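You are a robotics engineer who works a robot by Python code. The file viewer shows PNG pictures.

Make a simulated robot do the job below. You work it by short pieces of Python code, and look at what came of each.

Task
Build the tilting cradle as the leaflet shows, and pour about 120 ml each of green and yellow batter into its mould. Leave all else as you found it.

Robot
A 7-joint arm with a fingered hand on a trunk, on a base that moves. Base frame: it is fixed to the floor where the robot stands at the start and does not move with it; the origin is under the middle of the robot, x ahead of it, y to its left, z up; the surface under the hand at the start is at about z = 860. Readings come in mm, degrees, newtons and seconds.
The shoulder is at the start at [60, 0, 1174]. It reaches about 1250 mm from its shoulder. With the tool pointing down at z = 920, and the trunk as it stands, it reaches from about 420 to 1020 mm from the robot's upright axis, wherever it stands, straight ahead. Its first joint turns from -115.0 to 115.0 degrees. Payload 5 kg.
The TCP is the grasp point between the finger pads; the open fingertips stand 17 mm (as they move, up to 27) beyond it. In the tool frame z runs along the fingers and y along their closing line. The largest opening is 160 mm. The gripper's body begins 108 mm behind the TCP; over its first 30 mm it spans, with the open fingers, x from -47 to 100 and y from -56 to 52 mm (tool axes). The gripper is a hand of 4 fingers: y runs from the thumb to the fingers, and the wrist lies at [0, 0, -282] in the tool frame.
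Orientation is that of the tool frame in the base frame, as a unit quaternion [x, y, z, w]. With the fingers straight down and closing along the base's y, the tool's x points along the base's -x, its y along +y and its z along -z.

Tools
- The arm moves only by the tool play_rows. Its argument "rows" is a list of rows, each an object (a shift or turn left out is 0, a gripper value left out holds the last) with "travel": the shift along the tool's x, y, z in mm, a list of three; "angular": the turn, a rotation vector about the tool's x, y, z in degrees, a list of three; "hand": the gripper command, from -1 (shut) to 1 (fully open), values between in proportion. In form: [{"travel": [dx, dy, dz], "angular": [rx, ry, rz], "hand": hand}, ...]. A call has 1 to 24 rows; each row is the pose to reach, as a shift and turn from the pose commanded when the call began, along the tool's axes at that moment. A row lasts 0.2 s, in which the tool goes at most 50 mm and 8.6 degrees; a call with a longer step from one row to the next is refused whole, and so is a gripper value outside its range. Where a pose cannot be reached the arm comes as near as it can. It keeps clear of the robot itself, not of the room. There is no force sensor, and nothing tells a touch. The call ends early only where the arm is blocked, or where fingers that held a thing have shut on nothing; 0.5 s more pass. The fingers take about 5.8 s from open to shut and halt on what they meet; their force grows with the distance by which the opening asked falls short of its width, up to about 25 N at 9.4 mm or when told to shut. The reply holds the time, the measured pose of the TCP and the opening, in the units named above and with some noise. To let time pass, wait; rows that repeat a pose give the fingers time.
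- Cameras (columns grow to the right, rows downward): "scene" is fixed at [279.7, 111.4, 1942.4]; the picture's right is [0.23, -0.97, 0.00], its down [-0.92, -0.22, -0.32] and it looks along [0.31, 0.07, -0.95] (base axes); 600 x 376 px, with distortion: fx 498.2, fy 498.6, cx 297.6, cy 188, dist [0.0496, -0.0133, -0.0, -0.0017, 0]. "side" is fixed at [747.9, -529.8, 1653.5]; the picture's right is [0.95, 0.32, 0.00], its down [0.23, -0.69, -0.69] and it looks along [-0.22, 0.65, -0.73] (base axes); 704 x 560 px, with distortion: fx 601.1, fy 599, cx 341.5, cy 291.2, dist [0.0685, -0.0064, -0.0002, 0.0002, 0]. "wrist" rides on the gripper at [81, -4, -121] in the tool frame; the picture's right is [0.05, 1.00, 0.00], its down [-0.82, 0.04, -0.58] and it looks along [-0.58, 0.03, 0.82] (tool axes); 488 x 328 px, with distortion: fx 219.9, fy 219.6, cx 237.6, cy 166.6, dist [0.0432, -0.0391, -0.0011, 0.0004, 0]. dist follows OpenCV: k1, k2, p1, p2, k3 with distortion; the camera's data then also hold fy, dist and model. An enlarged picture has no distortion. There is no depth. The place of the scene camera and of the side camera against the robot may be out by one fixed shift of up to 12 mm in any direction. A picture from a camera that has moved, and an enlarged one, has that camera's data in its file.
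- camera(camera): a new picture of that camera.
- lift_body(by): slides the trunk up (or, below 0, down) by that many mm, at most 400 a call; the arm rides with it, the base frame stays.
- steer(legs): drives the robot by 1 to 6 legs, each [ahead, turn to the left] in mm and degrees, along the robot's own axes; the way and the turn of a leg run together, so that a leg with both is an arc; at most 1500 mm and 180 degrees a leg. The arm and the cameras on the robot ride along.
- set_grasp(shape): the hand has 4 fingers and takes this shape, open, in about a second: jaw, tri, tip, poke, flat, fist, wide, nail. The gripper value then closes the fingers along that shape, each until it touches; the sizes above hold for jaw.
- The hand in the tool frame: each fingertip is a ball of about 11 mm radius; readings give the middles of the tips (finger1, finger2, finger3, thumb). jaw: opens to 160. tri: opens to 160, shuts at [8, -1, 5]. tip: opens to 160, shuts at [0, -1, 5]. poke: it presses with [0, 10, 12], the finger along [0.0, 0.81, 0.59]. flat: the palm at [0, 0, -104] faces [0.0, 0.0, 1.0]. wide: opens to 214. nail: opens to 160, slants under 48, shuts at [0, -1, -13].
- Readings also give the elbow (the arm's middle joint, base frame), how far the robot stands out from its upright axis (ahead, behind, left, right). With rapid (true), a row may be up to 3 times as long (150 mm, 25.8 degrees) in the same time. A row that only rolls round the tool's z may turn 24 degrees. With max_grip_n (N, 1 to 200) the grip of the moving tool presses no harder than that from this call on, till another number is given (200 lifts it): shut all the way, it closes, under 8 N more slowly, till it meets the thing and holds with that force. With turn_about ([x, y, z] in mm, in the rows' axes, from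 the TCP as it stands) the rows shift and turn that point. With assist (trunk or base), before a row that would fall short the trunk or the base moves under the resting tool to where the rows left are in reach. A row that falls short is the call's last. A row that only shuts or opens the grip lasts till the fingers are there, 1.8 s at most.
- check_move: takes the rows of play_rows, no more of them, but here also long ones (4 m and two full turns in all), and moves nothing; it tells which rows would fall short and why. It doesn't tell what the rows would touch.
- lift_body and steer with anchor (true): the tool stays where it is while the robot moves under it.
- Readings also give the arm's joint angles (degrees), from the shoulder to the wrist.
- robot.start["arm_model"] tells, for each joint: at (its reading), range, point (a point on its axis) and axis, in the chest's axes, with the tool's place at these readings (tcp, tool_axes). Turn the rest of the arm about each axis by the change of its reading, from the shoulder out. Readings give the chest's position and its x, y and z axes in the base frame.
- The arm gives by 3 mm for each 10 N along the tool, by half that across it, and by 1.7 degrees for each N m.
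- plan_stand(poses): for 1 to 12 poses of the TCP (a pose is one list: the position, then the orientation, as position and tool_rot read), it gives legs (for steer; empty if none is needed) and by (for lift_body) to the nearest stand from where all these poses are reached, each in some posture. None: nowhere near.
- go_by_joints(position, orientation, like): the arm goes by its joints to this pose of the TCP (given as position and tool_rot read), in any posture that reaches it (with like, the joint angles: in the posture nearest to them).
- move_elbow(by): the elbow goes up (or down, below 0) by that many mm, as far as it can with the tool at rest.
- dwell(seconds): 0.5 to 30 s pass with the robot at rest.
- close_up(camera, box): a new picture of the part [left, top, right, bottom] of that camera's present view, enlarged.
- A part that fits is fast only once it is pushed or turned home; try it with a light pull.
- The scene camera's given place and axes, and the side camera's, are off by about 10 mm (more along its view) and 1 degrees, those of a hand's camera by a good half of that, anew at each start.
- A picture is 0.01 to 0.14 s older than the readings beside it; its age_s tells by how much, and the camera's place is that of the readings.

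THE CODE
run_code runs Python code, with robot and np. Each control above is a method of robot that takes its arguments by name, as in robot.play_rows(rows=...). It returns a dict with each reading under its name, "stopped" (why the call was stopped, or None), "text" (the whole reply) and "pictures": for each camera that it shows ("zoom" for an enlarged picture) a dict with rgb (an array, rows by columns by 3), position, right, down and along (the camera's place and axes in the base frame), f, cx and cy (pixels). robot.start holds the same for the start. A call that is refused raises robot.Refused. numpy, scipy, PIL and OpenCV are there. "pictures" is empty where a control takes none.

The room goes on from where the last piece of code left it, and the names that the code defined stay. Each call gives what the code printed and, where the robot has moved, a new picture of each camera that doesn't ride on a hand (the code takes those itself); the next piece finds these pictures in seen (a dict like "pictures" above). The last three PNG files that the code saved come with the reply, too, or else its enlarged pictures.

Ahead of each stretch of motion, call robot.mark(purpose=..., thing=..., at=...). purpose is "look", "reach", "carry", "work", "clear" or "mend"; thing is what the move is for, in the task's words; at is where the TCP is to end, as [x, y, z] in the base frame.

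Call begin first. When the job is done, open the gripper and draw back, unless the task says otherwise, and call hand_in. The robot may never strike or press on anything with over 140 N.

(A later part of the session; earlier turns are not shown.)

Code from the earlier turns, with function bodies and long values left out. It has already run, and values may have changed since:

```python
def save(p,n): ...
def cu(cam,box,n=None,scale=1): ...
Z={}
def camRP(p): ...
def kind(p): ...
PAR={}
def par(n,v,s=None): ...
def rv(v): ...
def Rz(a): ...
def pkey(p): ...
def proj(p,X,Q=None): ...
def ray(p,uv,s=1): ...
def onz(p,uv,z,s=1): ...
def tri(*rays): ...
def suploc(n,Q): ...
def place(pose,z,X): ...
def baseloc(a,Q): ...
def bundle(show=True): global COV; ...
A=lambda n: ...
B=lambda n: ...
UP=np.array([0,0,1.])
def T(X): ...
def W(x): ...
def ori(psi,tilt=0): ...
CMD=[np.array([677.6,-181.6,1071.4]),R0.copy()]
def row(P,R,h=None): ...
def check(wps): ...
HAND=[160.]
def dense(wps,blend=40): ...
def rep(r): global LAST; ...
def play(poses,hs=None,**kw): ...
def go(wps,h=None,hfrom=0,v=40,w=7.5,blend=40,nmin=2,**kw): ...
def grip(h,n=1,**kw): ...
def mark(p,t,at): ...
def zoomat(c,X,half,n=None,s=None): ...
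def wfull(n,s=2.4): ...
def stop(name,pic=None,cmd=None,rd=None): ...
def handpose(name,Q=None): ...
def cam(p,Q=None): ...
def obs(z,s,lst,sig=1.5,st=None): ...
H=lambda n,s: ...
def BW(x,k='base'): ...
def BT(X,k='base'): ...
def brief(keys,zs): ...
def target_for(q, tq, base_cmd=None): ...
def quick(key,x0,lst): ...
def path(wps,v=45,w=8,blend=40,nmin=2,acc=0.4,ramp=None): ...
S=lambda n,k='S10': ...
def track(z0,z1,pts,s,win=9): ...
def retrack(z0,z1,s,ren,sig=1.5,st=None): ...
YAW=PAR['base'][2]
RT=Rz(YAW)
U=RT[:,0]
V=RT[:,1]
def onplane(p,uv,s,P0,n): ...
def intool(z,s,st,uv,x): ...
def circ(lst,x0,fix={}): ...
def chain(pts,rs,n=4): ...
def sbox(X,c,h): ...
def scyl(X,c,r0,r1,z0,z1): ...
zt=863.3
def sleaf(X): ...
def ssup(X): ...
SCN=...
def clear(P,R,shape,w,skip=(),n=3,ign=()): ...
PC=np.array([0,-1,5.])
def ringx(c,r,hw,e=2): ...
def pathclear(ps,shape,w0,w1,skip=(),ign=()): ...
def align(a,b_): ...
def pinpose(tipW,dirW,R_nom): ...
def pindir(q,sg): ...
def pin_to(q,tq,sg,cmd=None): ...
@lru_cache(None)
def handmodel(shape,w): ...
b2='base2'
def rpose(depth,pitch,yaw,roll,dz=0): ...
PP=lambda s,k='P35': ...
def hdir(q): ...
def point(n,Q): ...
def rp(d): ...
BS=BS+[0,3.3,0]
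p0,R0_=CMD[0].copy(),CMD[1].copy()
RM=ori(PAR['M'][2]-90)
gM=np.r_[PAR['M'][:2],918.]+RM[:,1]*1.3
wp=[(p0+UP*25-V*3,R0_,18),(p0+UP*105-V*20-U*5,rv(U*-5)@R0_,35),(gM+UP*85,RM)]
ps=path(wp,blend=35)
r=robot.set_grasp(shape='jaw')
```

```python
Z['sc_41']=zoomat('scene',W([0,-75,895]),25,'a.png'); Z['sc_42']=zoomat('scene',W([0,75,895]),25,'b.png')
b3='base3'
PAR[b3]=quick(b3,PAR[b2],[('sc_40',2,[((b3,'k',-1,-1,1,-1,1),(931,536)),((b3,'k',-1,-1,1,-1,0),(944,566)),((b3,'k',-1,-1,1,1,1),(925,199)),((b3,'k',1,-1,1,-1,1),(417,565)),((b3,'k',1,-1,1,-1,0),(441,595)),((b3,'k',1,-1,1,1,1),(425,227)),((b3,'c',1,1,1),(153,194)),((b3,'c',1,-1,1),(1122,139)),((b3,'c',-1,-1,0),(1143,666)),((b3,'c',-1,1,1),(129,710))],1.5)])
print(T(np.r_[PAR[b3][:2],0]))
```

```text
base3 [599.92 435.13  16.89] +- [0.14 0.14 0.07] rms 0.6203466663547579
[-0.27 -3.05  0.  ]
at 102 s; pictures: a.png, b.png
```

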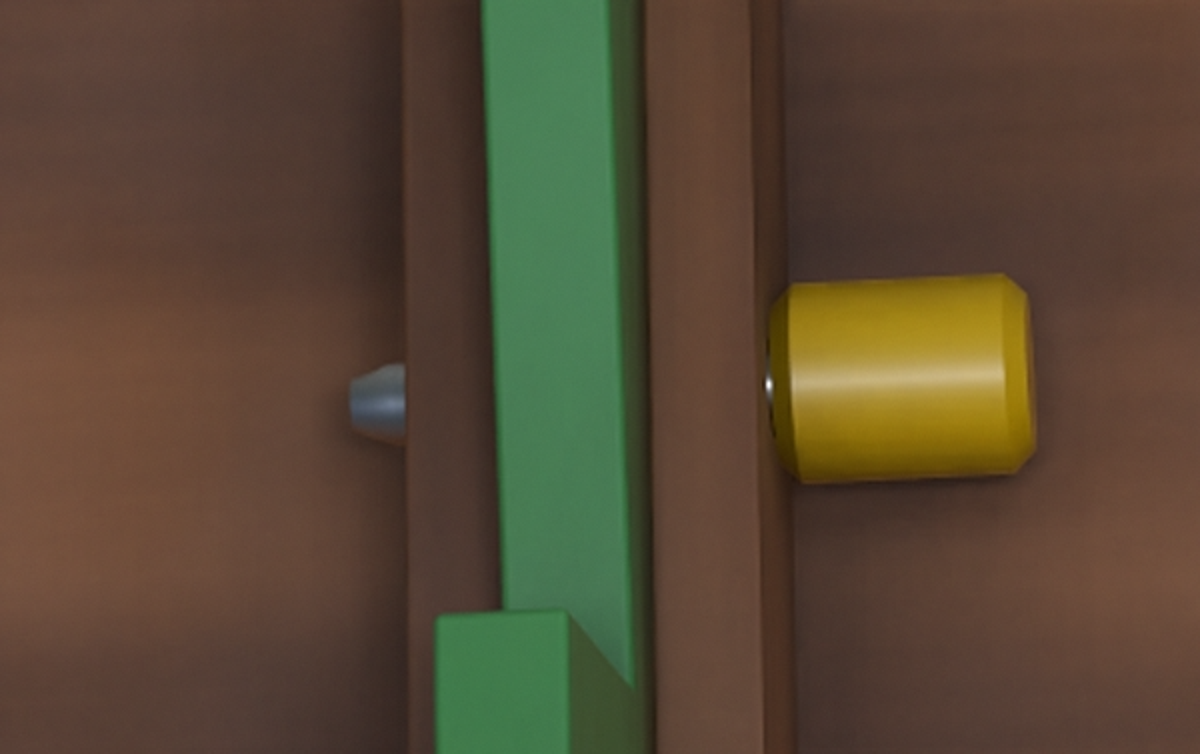

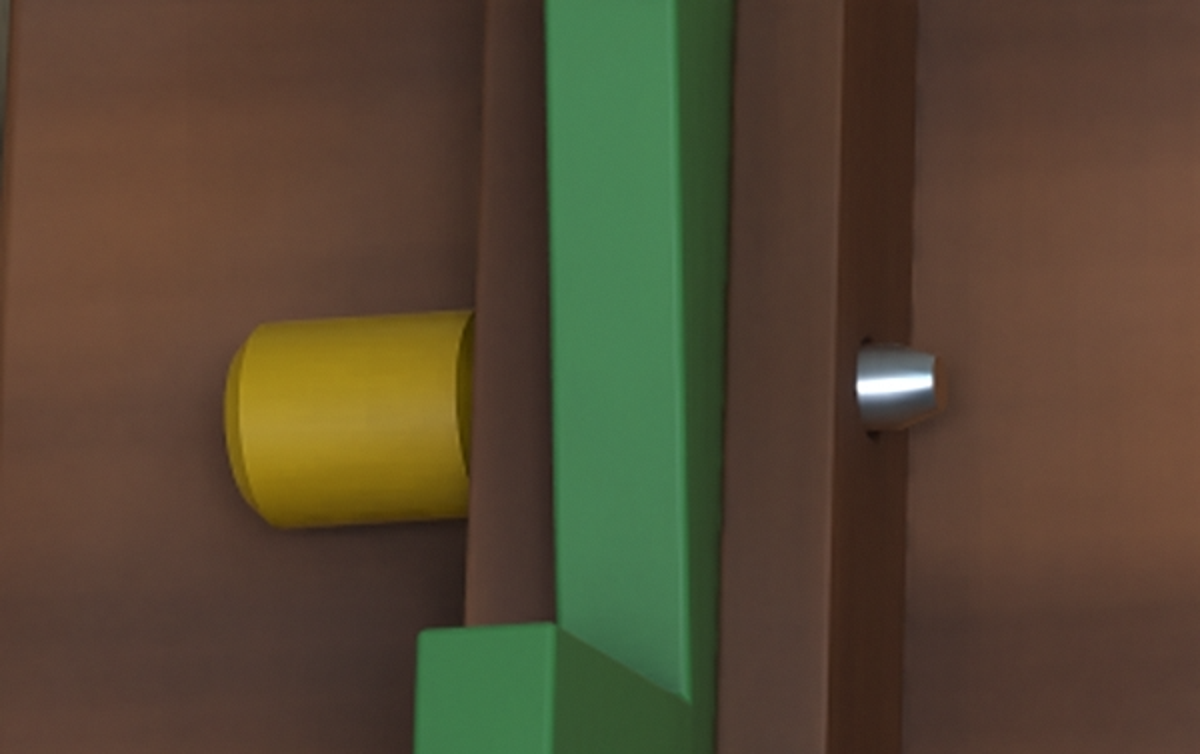

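```python
BS=T(np.r_[PAR[b3][:2],0])
go([(gM,RM)],h=88,nmin=12)
grip(0,2,max_grip_n=18)
Rb3=Rz(PAR[b3][2]); Rm_t=Rb3@rv([0,-10,0]); Pm_t=BW([1.3,0,58.6],b3)
Rm0=Rz(PAR['M'][2]); Pm0=np.r_[PAR['M'][:2],PAR['ztray']]
dR=Rm_t@Rm0.T; Pt=Pm_t+dR@(gM-Pm0); Rt=dR@RM; nrm=Rm_t[:,2]
mark('carry','mould',Pt)
wp=[(gM+UP*125-U*20,RM,30),(Pt+nrm*62+U*6,Rt,38),(Pt+nrm*20+U*2.5,Rt,16)]
ps=path(wp,blend=35)
pathclear(ps,'jaw',76,76,['mould'])
mc=np.array([[x,y,z] for x in(-38,0,38) for y in np.linspace(-110,110,45) for z in(0,35,69.5)]); mcT=(mc@Rm0.T+Pm0-gM)@RM
print([min((round(float(f(T(P+mcT@R.T)).min()),1),k) for k,f in SCN.items() if k not in('mould','tray')) for P,R in ps])
```

```text
rows 12
t 104.5 stop None T [ 100.58 -347.4   916.4 ] err(base) [-1.53  1.53 -1.6 ] [-0.16 -0.02 -0.03] w 88.3 
  j [-3.3, 46.5, 10.5, 88.3, -10.7, 46.2, 1.1] tips [[30.2, 54.7, 5.9], [0.1, 54.0, 6.0], [-30.3, 54.0, 6.2], [-0.2, -57.2, 4.1]] trunk [-529.0, 461.0]
t 106.3 stop None T [ 100.58 -347.4   916.5 ] err(base) [-1.53  1.53 -1.5 ] [-0.07 -0.09 -0.03] w 70.1 
  j [-3.3, 46.5, 10.5, 88.4, -10.7, 46.0, 1.1] tips [[30.1, 45.5, 5.7], [0.2, 44.8, 6.6], [-30.0, 44.8, 6.2], [0.1, -49.3, 4.3]] trunk [-529.0, 461.0]
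17 rows; min (32.1, 'tray', 'f1tip') [32, 54, 83, 113, 135, 118, 101, 91, 87, 88, 71, 55, 54, 66, 65, 57, 54]
[(9.9, 'table'), (32.2, 'table'), (61.6, 'table'), (78.9, 'cup'), (83.5, 'cup'), (79.9, 'cup'), (72.6, 'cup'), (65.6, 'cup'), (48.7, 'sup'), (44.2, 'sup'), (36.1, 'sup'), (28.5, 'sup'), (21.7, 'sup'), (14.9, 'sup'), (1.6, 'sup'), (3.0, 'sup'), (3.7, 'sup')]
at 106 s; pictures: scene, side
```

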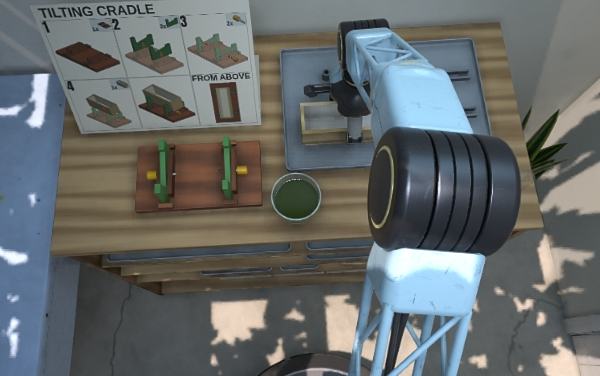

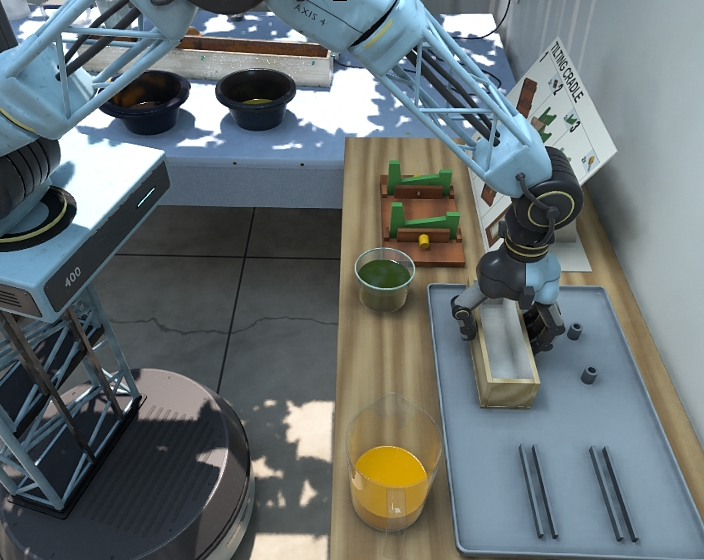

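```python
wp=[(gM+UP*125-U*20,RM,30),(Pt+nrm*62+U*14,Rt,38),(Pt+nrm*22+U*7,Rt,16)]
play(path(wp,blend=35)); stop('s43')
Z['sd_43']=zoomat('side',W([0,-20,960]),70,'a.png'); Z['sc_43']=zoomat('scene',W([0,0,950]),75,'b.png')
```

```text
t 110.2 stop None T [ -4.04  -2.68 993.4 ] err(base) [-0.56  0.25 -1.15] [ 0.41 -0.02 -0.05] w 70.1 
  j [-32.7, 31.8, 10.1, 105.4, -16.2, 34.9, 36.8] tips [[30.1, 45.5, 5.7], [0.2, 44.8, 6.6], [-30.0, 44.8, 6.2], [0.1, -49.3, 4.3]] trunk [-529.0, 461.0]
stop s43 read-cmd [-0.56  0.25 -1.15] pic-cmd [-0.45  0.38 -0.32] [0.35 0.14 0.1 ]
at 110 s; pictures: scene, side, a.png, b.png
```

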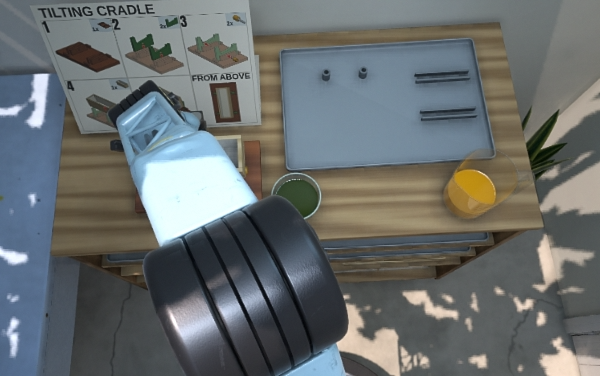

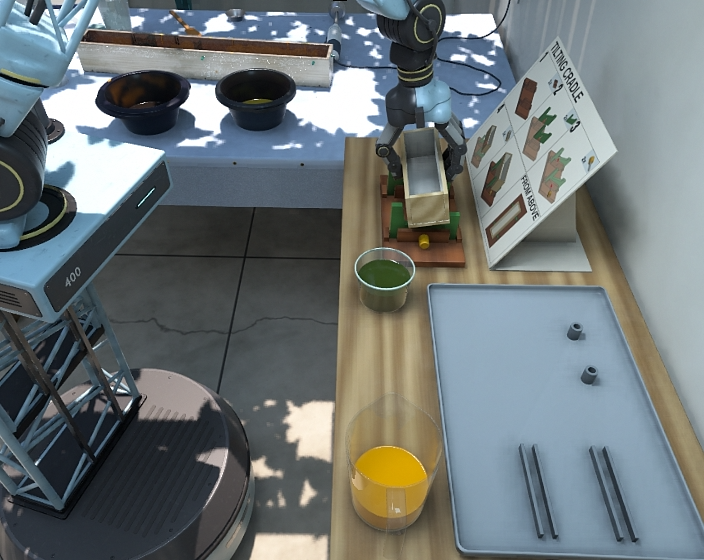

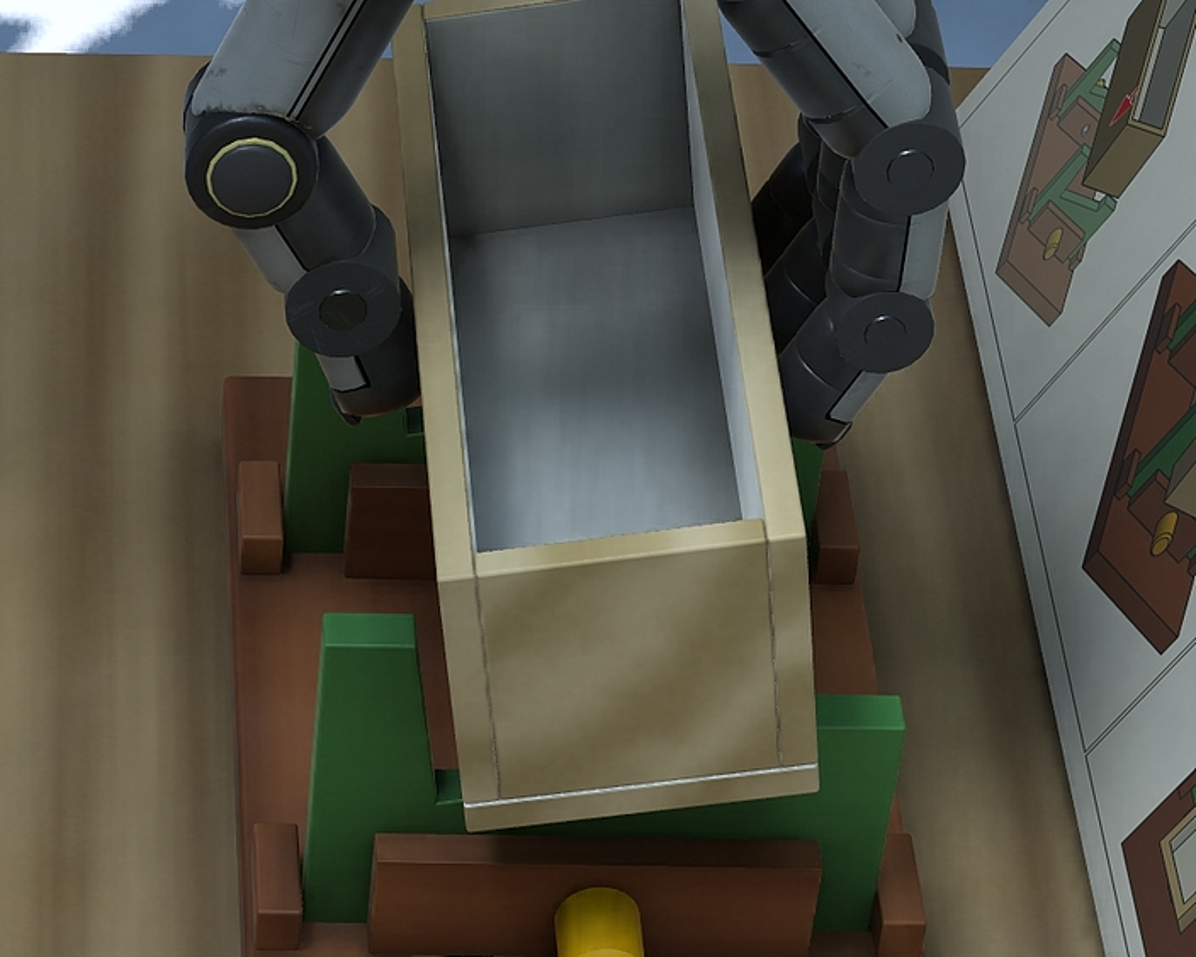

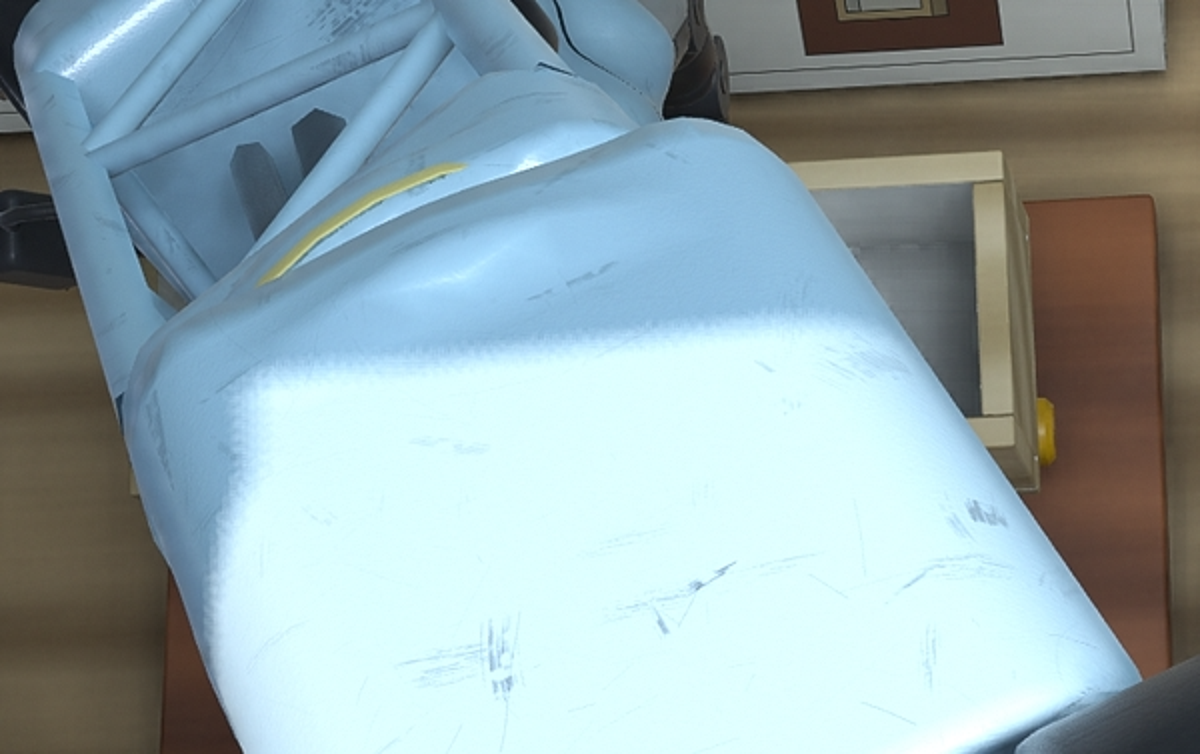

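```python
_point4=point
def point(n,Q):
    if n[0]=='MM':
        q=Q['MM']; W_,L_,H_,w_=Q['mould']; i=n[4] if len(n)>4 else 0
        X=np.array([n[1]*(W_/2-i*w_),n[2]*(L_/2-i*w_),n[3]*H_+(8 if (i and not n[3]) else 0)])
        return place(Q['base3'],Q['ztab'][0],rv(q[3:])@X+q[:3])
    return _point4(n,Q)
print(PAR['mould'],PAR['sup'])
q=quick('MM',[5,0,80,0,-10,0],[('sd_43',1.7,[(('MM',-1,-1,1),(438,583)),(('MM',1,-1,1),(806,538)),(('MM',1,-1,0),(819,792)),(('MM',-1,-1,0),(467,833)),(('MM',-1,-1,1,1),(476,552)),(('MM',1,-1,1,1),(763,518)),(('MM',-1,1,1,1),(426,21))],1.5),
 ('sc_43',2,[(('MM',1,-1,1),(1002,151)),(('MM',-1,-1,1),(1015,446)),(('MM',-1,-1,0),(1040,490)),(('MM',1,-1,1,1),(972,183)),(('MM',-1,-1,1,1),(982,416)),(('MM',-1,1,1),(130,496))],1.5)])
Rq=Rb3@rv(q[3:]); Pq=BW(q[:3],b3)
for uv in [(452,237),(694,206)]: print('floor',Rq.T@(onplane(Z['sd_43'],uv,1.7,Pq+Rq[:,1]*102,Rq[:,1])-Pq))
```

```text
[ 75.23 219.25  68.96   7.77] [129.44  11.66  79.36  19.9   58.9   23.5  -36.86  35.36  39.81  48.89]
MM [ 3.85 -0.92 80.12  0.43 -9.88  0.05] +- [0.23 0.21 0.25 0.11 0.16 0.08] rms 0.6898859272675499
floor [-28.96 102.     8.12]
floor [ 29.66 102.     7.88]
at 110 s; pictures: none, as the robot has not moved
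```

```python
def mt(u,n):
    dR=Rm_t@Rq.T; return Pm_t+Rm_t[:,0]*u+nrm*n+dR@(CMD[0]-Pq),dR@CMD[1]
go([(*mt(.8,13),6),(*mt(0,-.7),4)],blend=3)
Z['sd_44']=zoomat('side',W([0,-20,950]),70,'a.png'); Z['sc_44']=zoomat('scene',W([0,0,950]),75,'b.png',1)
```

```text
rows 8
t 111.9 stop None T [ -6.54  -0.57 971.5 ] err(base) [-0.75  1.02 -0.82] [0.13 0.11 0.08] w 70.1 
  j [-33.9, 33.3, 9.1, 105.9, -17.2, 33.1, 38.1] tips [[30.1, 45.5, 5.7], [0.2, 44.8, 6.6], [-30.0, 44.8, 6.2], [0.1, -49.3, 4.3]] trunk [-529.0, 461.0]
at 112 s; pictures: scene, side, a.png, b.png
```

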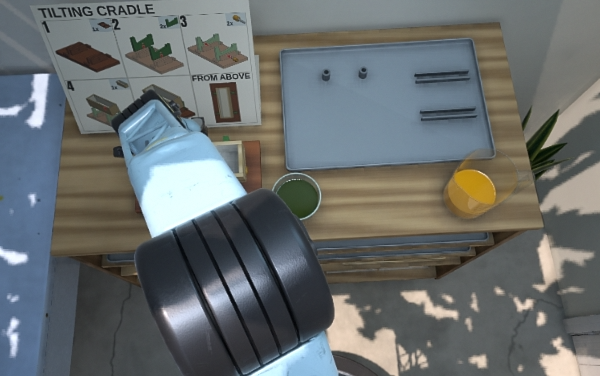

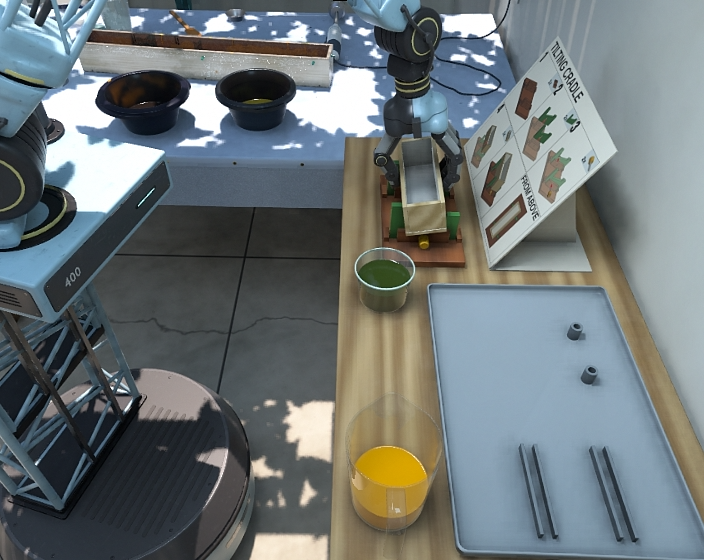

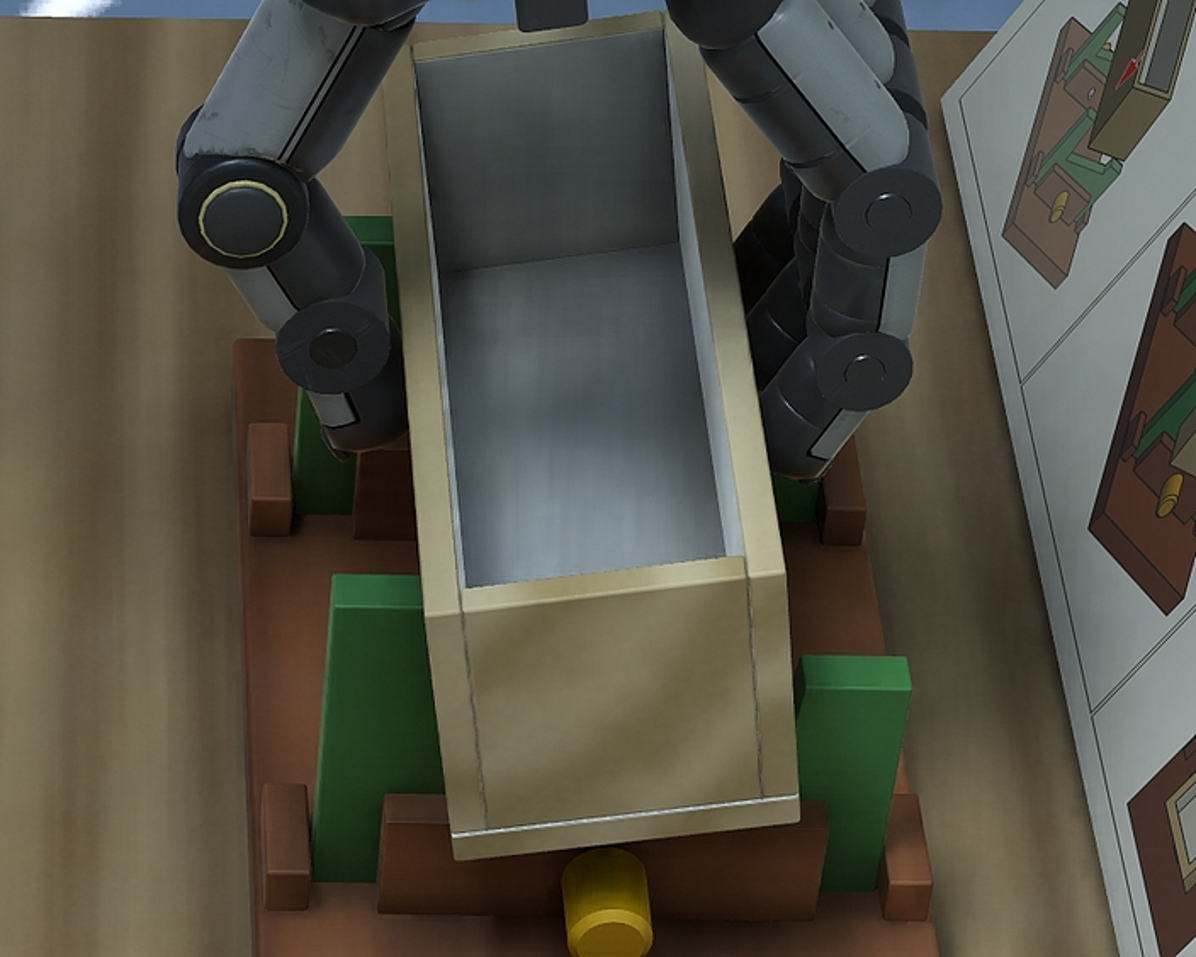

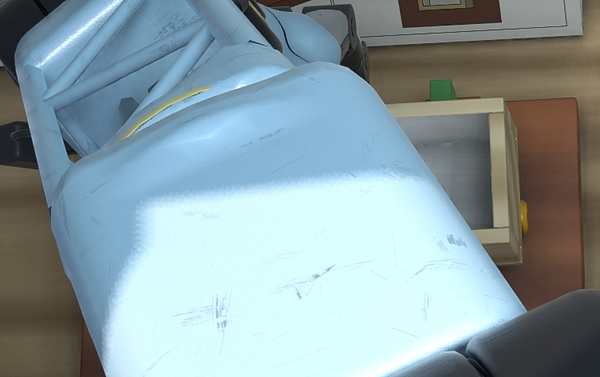

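```python
q=quick('MM',[1,0,58,0,-10,0],[('sd_44',1.7,[(('MM',-1,-1,1),(426,618)),(('MM',1,-1,1),(786,574)),(('MM',1,-1,0),(800,822)),(('MM',-1,-1,0),(455,861)),(('MM',-1,-1,1,1),(464,588)),(('MM',1,-1,1,1),(744,555)),(('MM',-1,1,1,1),(415,62)),(('MM',1,1,1,1),(664,29))],1.5),
 ('sc_44',1,[(('MM',1,-1,1),(503,97)),(('MM',-1,-1,1),(510,242)),(('MM',-1,-1,0),(522,263))],1)])
Rq=Rb3@rv(q[3:]); Pq=BW(q[:3],b3)
SCN['mould']=lambda X:sbox((W(X)-Pq)@Rq,[0,0,34.6],[37.8,110,34.6])
def vol_fn(r0,r1,z0,z1,lip=None):
    g=np.arange(-70,70,.7)+.35; zz=np.arange(z0,z1,.35)+.175
    X,Zz=np.meshgrid(g,zz); r=np.interp(Zz,[z0,z1],[r0,r1]); wdt=2*np.sqrt(np.maximum(r*r-X*X,0))*.7*.35/1000
    lp=lip or (r1,z1)
    def f(t,head=0):
        t=np.radians(t); hgt=Zz*np.cos(t)-X*np.sin(t); return (wdt*np.clip((lp[1]*np.cos(t)-lp[0]*np.sin(t)+head-hgt)/.5+.5,0,1)).sum()
    return f
Vc=vol_fn(41.3,49.6,2.5,70)
print('V0',Vc(0,46.6-70)); print([(t,round(Vc(t))) for t in range(22,50,2)])
CUP=np.array([-80.0,-218.7])
for th in [45,50,55]:
  for da in [0,-10,10]:
    R=ori(YAW-90+da,-th); h=zt+65.5-30*np.sin(np.radians(th)); P=W([*CUP,h])-R@PC
    print(th,da,round(h-zt),clear(P,R,'jaw',116,['cup'],3),clear(P,R,'jaw',116,[k for k in SCN if k!='cup'],1))
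```

```text
MM [ 0.88 -0.15 59.04  0.05 -9.74  0.1 ] +- [0.23 0.34 0.29 0.1  0.17 0.08] rms 0.6353634703922088
V0 268.6975199988706
[(22, 295), (24, 282), (26, 268), (28, 254), (30, 240), (32, 225), (34, 210), (36, 194), (38, 179), (40, 163), (42, 148), (44, 135), (46, 122), (48, 109)]
45 0 44 [(4.2, 'tray', 'f3tip'), (11.4, 'table', 'f3tip'), (61.3, 'board', 'f1tip')] [(0.3, 'cup', 'th')]
45 -10 44 [(8.1, 'tray', 'f3tip'), (11.4, 'table', 'f3tip'), (70.7, 'board', 'f1tip')] [(0.3, 'cup', 'th')]
45 10 44 [(2.3, 'tray', 'f3tip'), (11.4, 'table', 'f3tip'), (53.2, 'board', 'f1tip')] [(0.3, 'cup', 'th')]
50 0 43 [(2.4, 'tray', 'f3tip'), (7.9, 'table', 'f3tip'), (60.3, 'jug', 'motor')] [(1.1, 'cup', 'th')]
50 -10 43 [(6.3, 'tray', 'f3tip'), (7.9, 'table', 'f3tip'), (65.2, 'jug', 'motor')] [(1.1, 'cup', 'th')]
50 10 43 [(0.5, 'tray', 'f3tip'), (7.9, 'table', 'f3tip'), (54.5, 'board', 'f1tip')] [(1.1, 'cup', 'th')]
55 0 41 [(1.3, 'tray', 'f3tip'), (4.8, 'table', 'f3tip'), (34.9, 'jug', 'motor')] [(1.9, 'cup', 'th')]
55 -10 41 [(4.8, 'table', 'f3tip'), (5.1, 'tray', 'f3tip'), (41.1, 'jug', 'motor')] [(1.9, 'cup', 'th')]
55 10 41 [(-0.6, 'tray', 'f3'), (4.8, 'table', 'f3tip'), (43.6, 'jug', 'motor')] [(1.9, 'cup', 'th')]
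at 112 s; pictures: none, as the robot has not moved
```

```python
RC=ori(YAW-90,-12); gC=W([*CUP,zt+57.5])-RC@np.array([0,-1.3,5.5])
p0,R0_=CMD[0].copy(),CMD[1].copy()
wp=[(p0+nrm*62,R0_,28),(gC+UP*120,RC,40),(gC,RC,22)]
ps=path(wp,blend=35); pathclear(ps,'jaw',95,128)
mark('clear','mould',p0+nrm*62)
grip(96)
mark('reach','green batter',gC)
r=play(ps,[128]*len(ps)); stop('s45')
Z['w45']=wfull('a.png',2); Z['sd_45']=zoomat('side',W([-40,-100,950]),100,'b.png'); Z['sc_45']=zoomat('scene',W([0,0,950]),75,'c.png')
```

```text
14 rows; min (5.5, 'cup', 'th') [6, 10, 29, 31, 30, 35, 44, 66, 68, 47, 29, 14, 7, 5]
t 113.5 stop None T [ -6.41  -0.5  971.2 ] err(base) [-0.65  1.12 -1.12] [0.23 0.04 0.08] w 94.7 
  j [-33.9, 33.4, 9.0, 105.9, -17.2, 33.0, 38.1] tips [[29.7, 56.9, 7.1], [0.3, 57.7, 6.2], [-29.6, 58.1, 6.9], [0.0, -61.0, 4.0]] trunk [-529.0, 461.0]
t 116.8 stop None T [ -80.46 -218.93  925.5 ] err(base) [-1.95  0.37 -0.68] [-0.01 -0.08 -0.42] w 126.5 
  j [1.0, 32.6, 19.8, 118.9, 3.0, 30.1, -3.2] tips [[30.4, 74.1, 6.7], [0.4, 73.9, 7.1], [-30.7, 74.1, 5.3], [0.2, -77.0, 4.6]] trunk [-529.0, 461.0]
stop s45 read-cmd [-1.95  0.37 -0.68] pic-cmd [-1.03  0.3   1.13] [ 0.02  0.01 -0.18]
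at 117 s; pictures: scene, side, a.png, b.png, c.png
```

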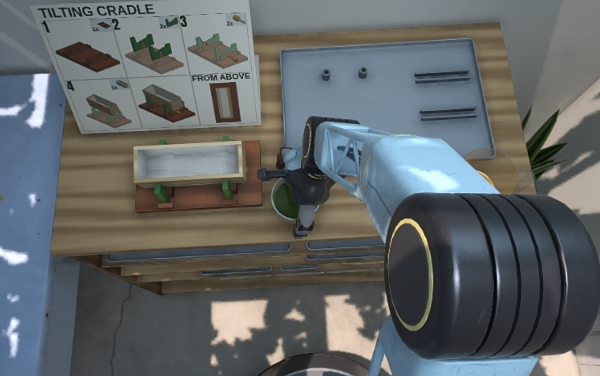

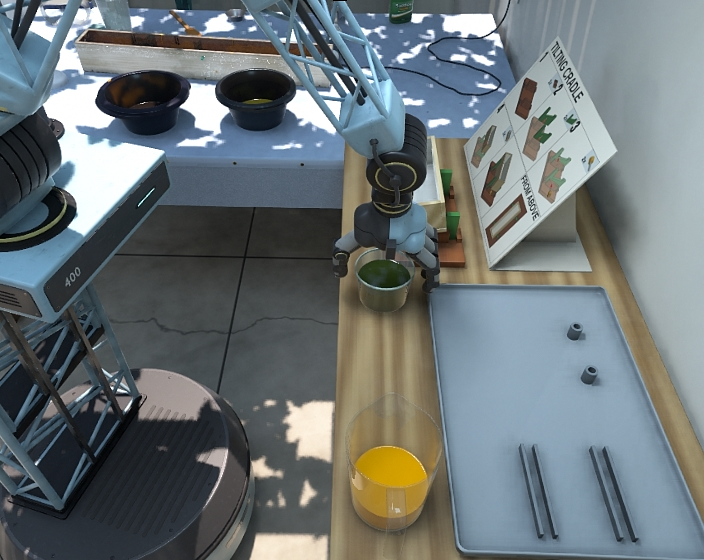

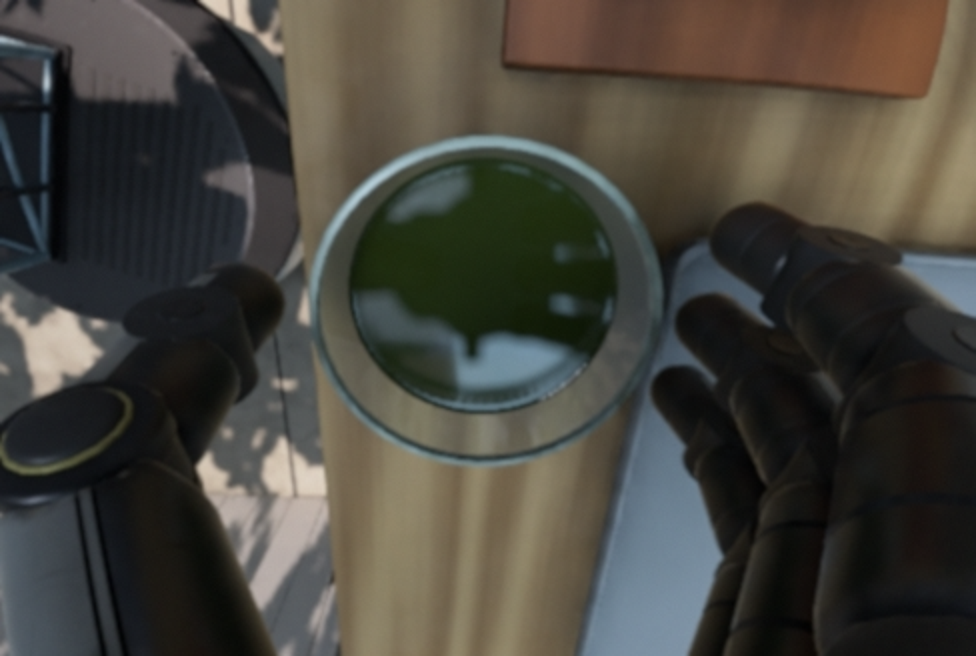

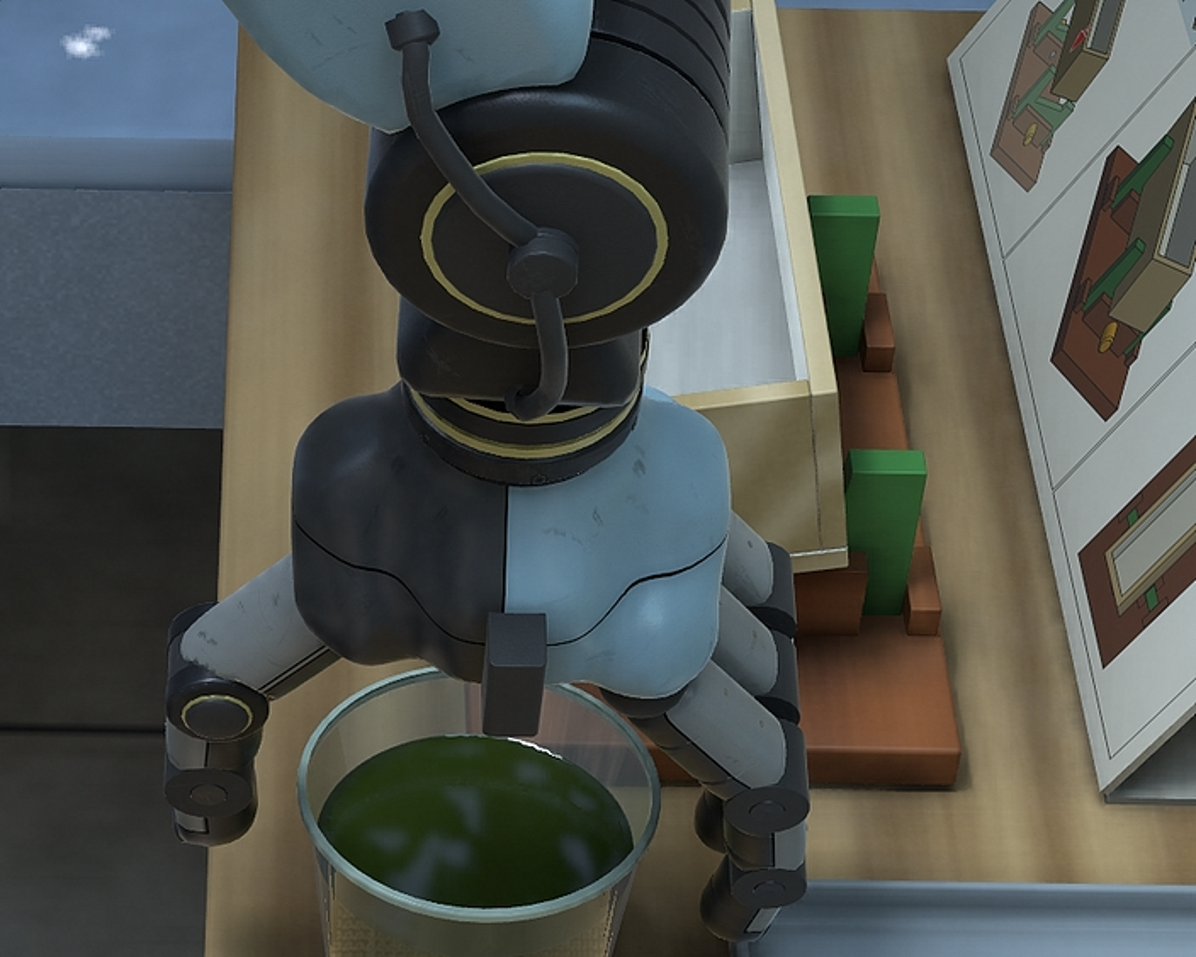

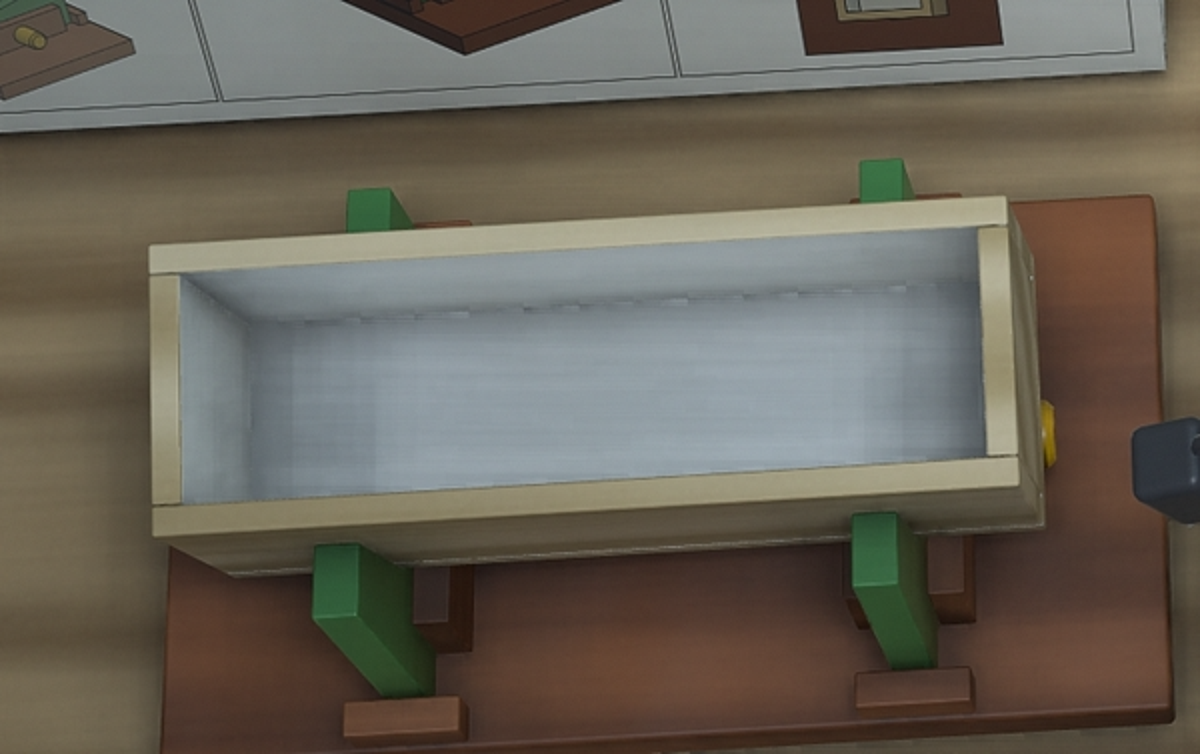

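```python
q=quick('MM',[1,0,58,0,-10,0],[('sd_45',1.7,[(('MM',1,-1,1),(837,391)),(('MM',1,-1,0),(848,565)),(('MM',1,-1,1,1),(808,378))],1.5),
 ('sc_45',2,[(('MM',1,-1,1),(1006,195)),(('MM',-1,-1,1),(1020,485)),(('MM',-1,-1,0),(1045,527)),(('MM',1,1,1),(149,245)),(('MM',-1,1,1),(153,537)),(('MM',1,1,1,1),(180,274)),(('MM',-1,1,1,1),(183,503)),(('MM',1,-1,1,1),(977,227)),(('MM',-1,-1,1,1),(986,456)),(('MM',-1,1,0),(233,578))],1.5)])
PAR['MM']=q; Rq=Rb3@rv(q[3:]); Pq=BW(q[:3],b3)
Z['w45']=cu('wrist',[105,55,385,243],'a.png',2.4); Z['w45']['stop']='s45'
grip(0,2,max_grip_n=18)
mark('carry','green batter',W([-11,-50,1060]))
go([(gC+UP*25,RC)],v=8); stop('s46')
Z['w46']=cu('wrist',[105,55,385,243],'b.png',2.4); Z['w46']['stop']='s46'; Z['sd_46']=zoomat('side',gC+UP*10,65,'c.png')
```

```text
MM [ 0.6  -0.04 59.59  0.15 -9.99  0.19] +- [0.32 0.19 0.44 0.17 0.23 0.08] rms 0.43780534851682523
t 119.4 stop None T [ -78.91 -220.02  926.3 ] err(base) [-0.15 -0.23  0.12] [ 0.01 -0.24 -0.44] w 85.0 
  j [1.1, 32.6, 19.8, 118.9, 3.0, 30.0, -3.3] tips [[30.4, 48.6, 6.5], [0.5, 56.1, 7.2], [-30.5, 46.4, 6.8], [-0.1, -57.9, 4.2]] trunk [-529.0, 461.0]
rows 6
t 120.9 stop None T [ -79.1  -219.96  950.5 ] err(base) [-0.35 -0.23 -0.68] [-0.01 -0.08 -0.42] w 84.7 
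  j [1.5, 30.2, 20.3, 118.6, 3.5, 32.8, -3.3] tips [[30.4, 48.6, 6.5], [-0.1, 55.2, 6.9], [-30.5, 46.4, 6.8], [-0.1, -57.9, 4.2]] trunk [-529.0, 461.0]
stop s46 read-cmd [-0.35 -0.23 -0.68] pic-cmd [-1.11  0.29  0.73] [-0.01  0.01 -0.08]
at 121 s; pictures: scene, side, a.png, b.png, c.png
```

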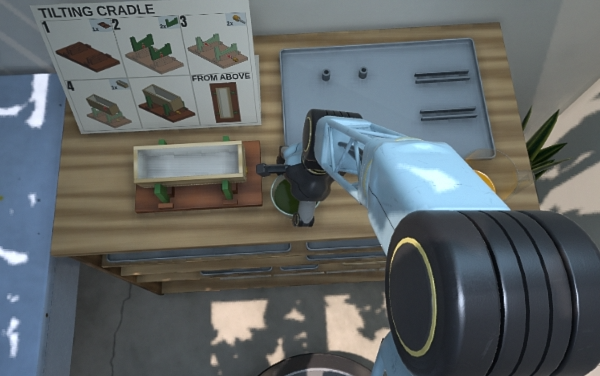

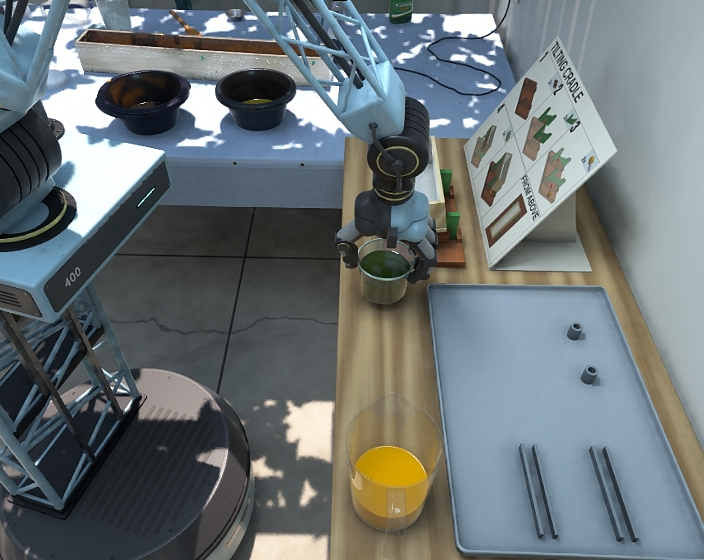

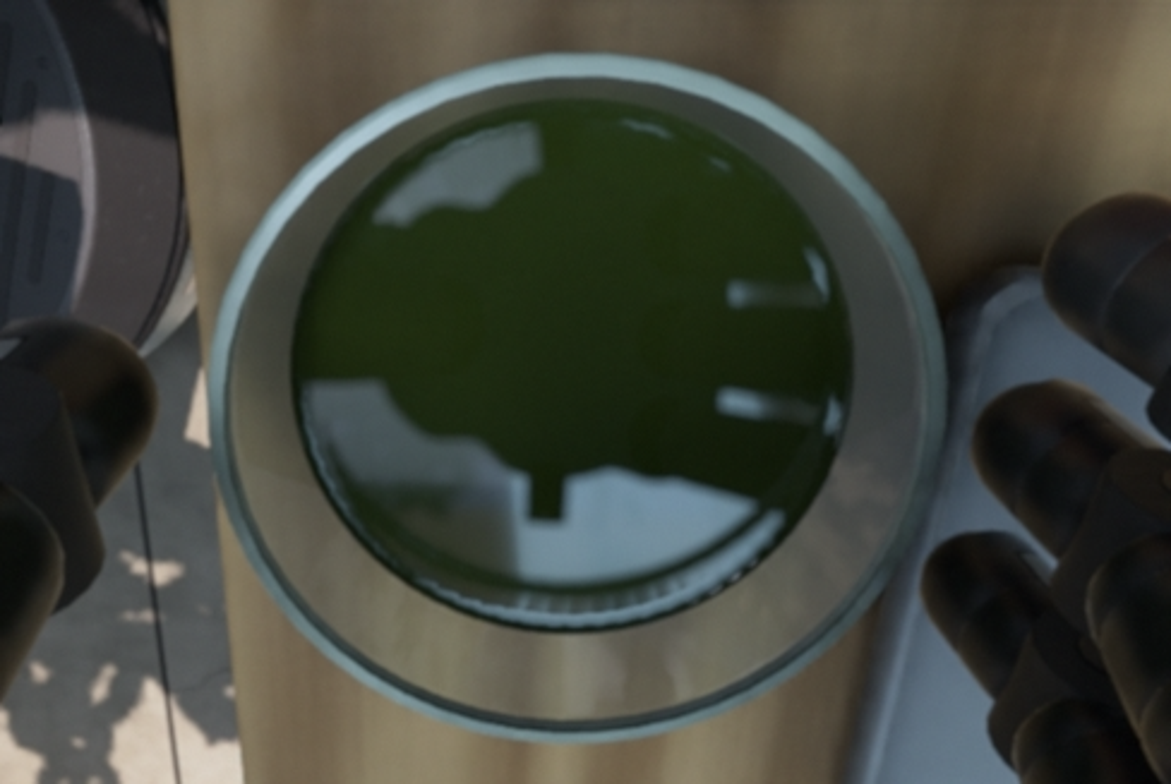

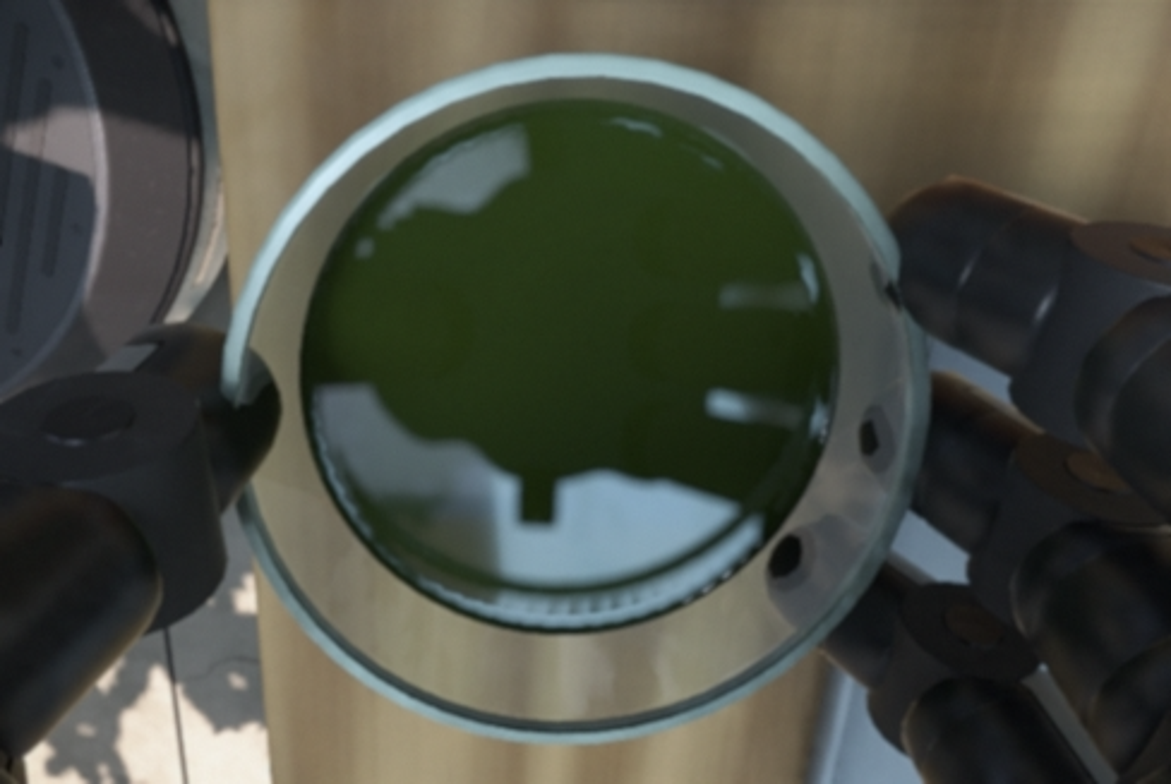

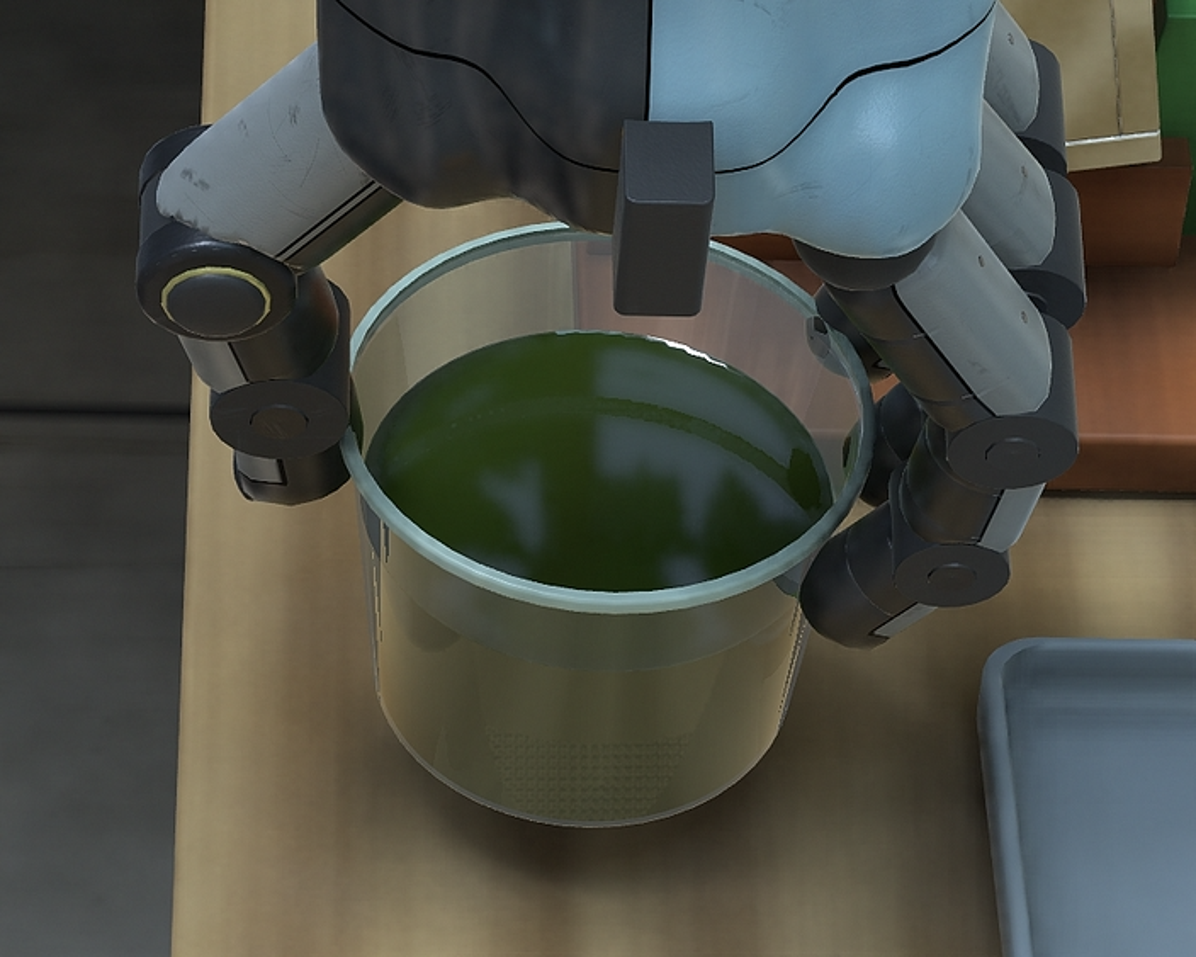

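```python
go([(gC+UP*40,RC)],v=5,max_grip_n=11); stop('s47')
Z['w47']=cu('wrist',[105,55,385,243],'b.png',2.4); Z['w47']['stop']='s47'
# cup in the tool frame
Rc0=RT.copy(); Pc0=W([*CUP,zt])
ang=np.linspace(0,2*np.pi,72,endpoint=False)
cpts=np.array([[r*np.cos(a),r*np.sin(a),z] for z,r in [(0,42.8),(10,44),(25,46),(45,48.5),(70,53)] for a in ang])
LIPC=np.array([0,50.5,70.])
def cuppose(t,lip):
    Rc=rv(-U*t)@Rc0; Pc=lip-Rc@LIPC; dR=Rc@Rc0.T
    return Pc+dR@(gC-Pc0),dR@RC,Pc,Rc
mo=Pq+Rq@np.array([0,0,69.2]); print('opening centre',T(mo))
for t in [0,10,20,24,28,32,36,40,44,48]:
    for z in np.arange(1000,1100,1.):
        P,R,Pc,Rc=cuppose(t,W([-11.5,0,z]))
        X=(Pc+cpts@Rc.T-Pq)@Rq; X[:,0]=np.abs(X[:,0]); X[:,1]=np.abs(X[:,1])
        d=min(sbox(X,[33.8,0,34.6],[4,110,34.6]).min(),sbox(X,[0,106,34.6],[38,4,34.6]).min())
        if d>6: print(t,z,clear(P,R,'jaw',92,['cup'],1)); break
```

```text
rows 6
t 122.2 stop None T [ -79.   -218.95  966.2 ] err(base) [-0.55  0.77  0.02] [-0.01 -0.08 -0.42] w 86.1 
  j [1.7, 28.9, 20.6, 118.3, 3.9, 34.4, -3.2] tips [[30.0, 49.7, 6.0], [0.1, 55.3, 5.8], [-29.9, 46.5, 5.5], [0.0, -58.4, 4.1]] trunk [-529.0, 461.0]
stop s47 read-cmd [-0.55  0.77  0.02] pic-cmd [-0.91  1.55 -1.26] [-0.05  0.11 -0.16]
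opening centre [-11.67  -3.32 990.37]
0 1073.0 [(49.1, 'mould', 'f3tip')]
10 1068.0 [(57.8, 'mould', 'f3tip')]
20 1061.0 [(56.7, 'mould', 'f1tip')]
24 1058.0 [(55.3, 'mould', 'f1tip')]
28 1055.0 [(53.9, 'mould', 'f1tip')]
32 1052.0 [(52.5, 'mould', 'f1tip')]
36 1048.0 [(50.1, 'mould', 'f1tip')]
40 1044.0 [(47.7, 'mould', 'f1tip')]
44 1040.0 [(45.2, 'mould', 'f1tip')]
48 1035.0 [(41.8, 'mould', 'f1tip')]
at 122 s; pictures: scene, side, b.png
```

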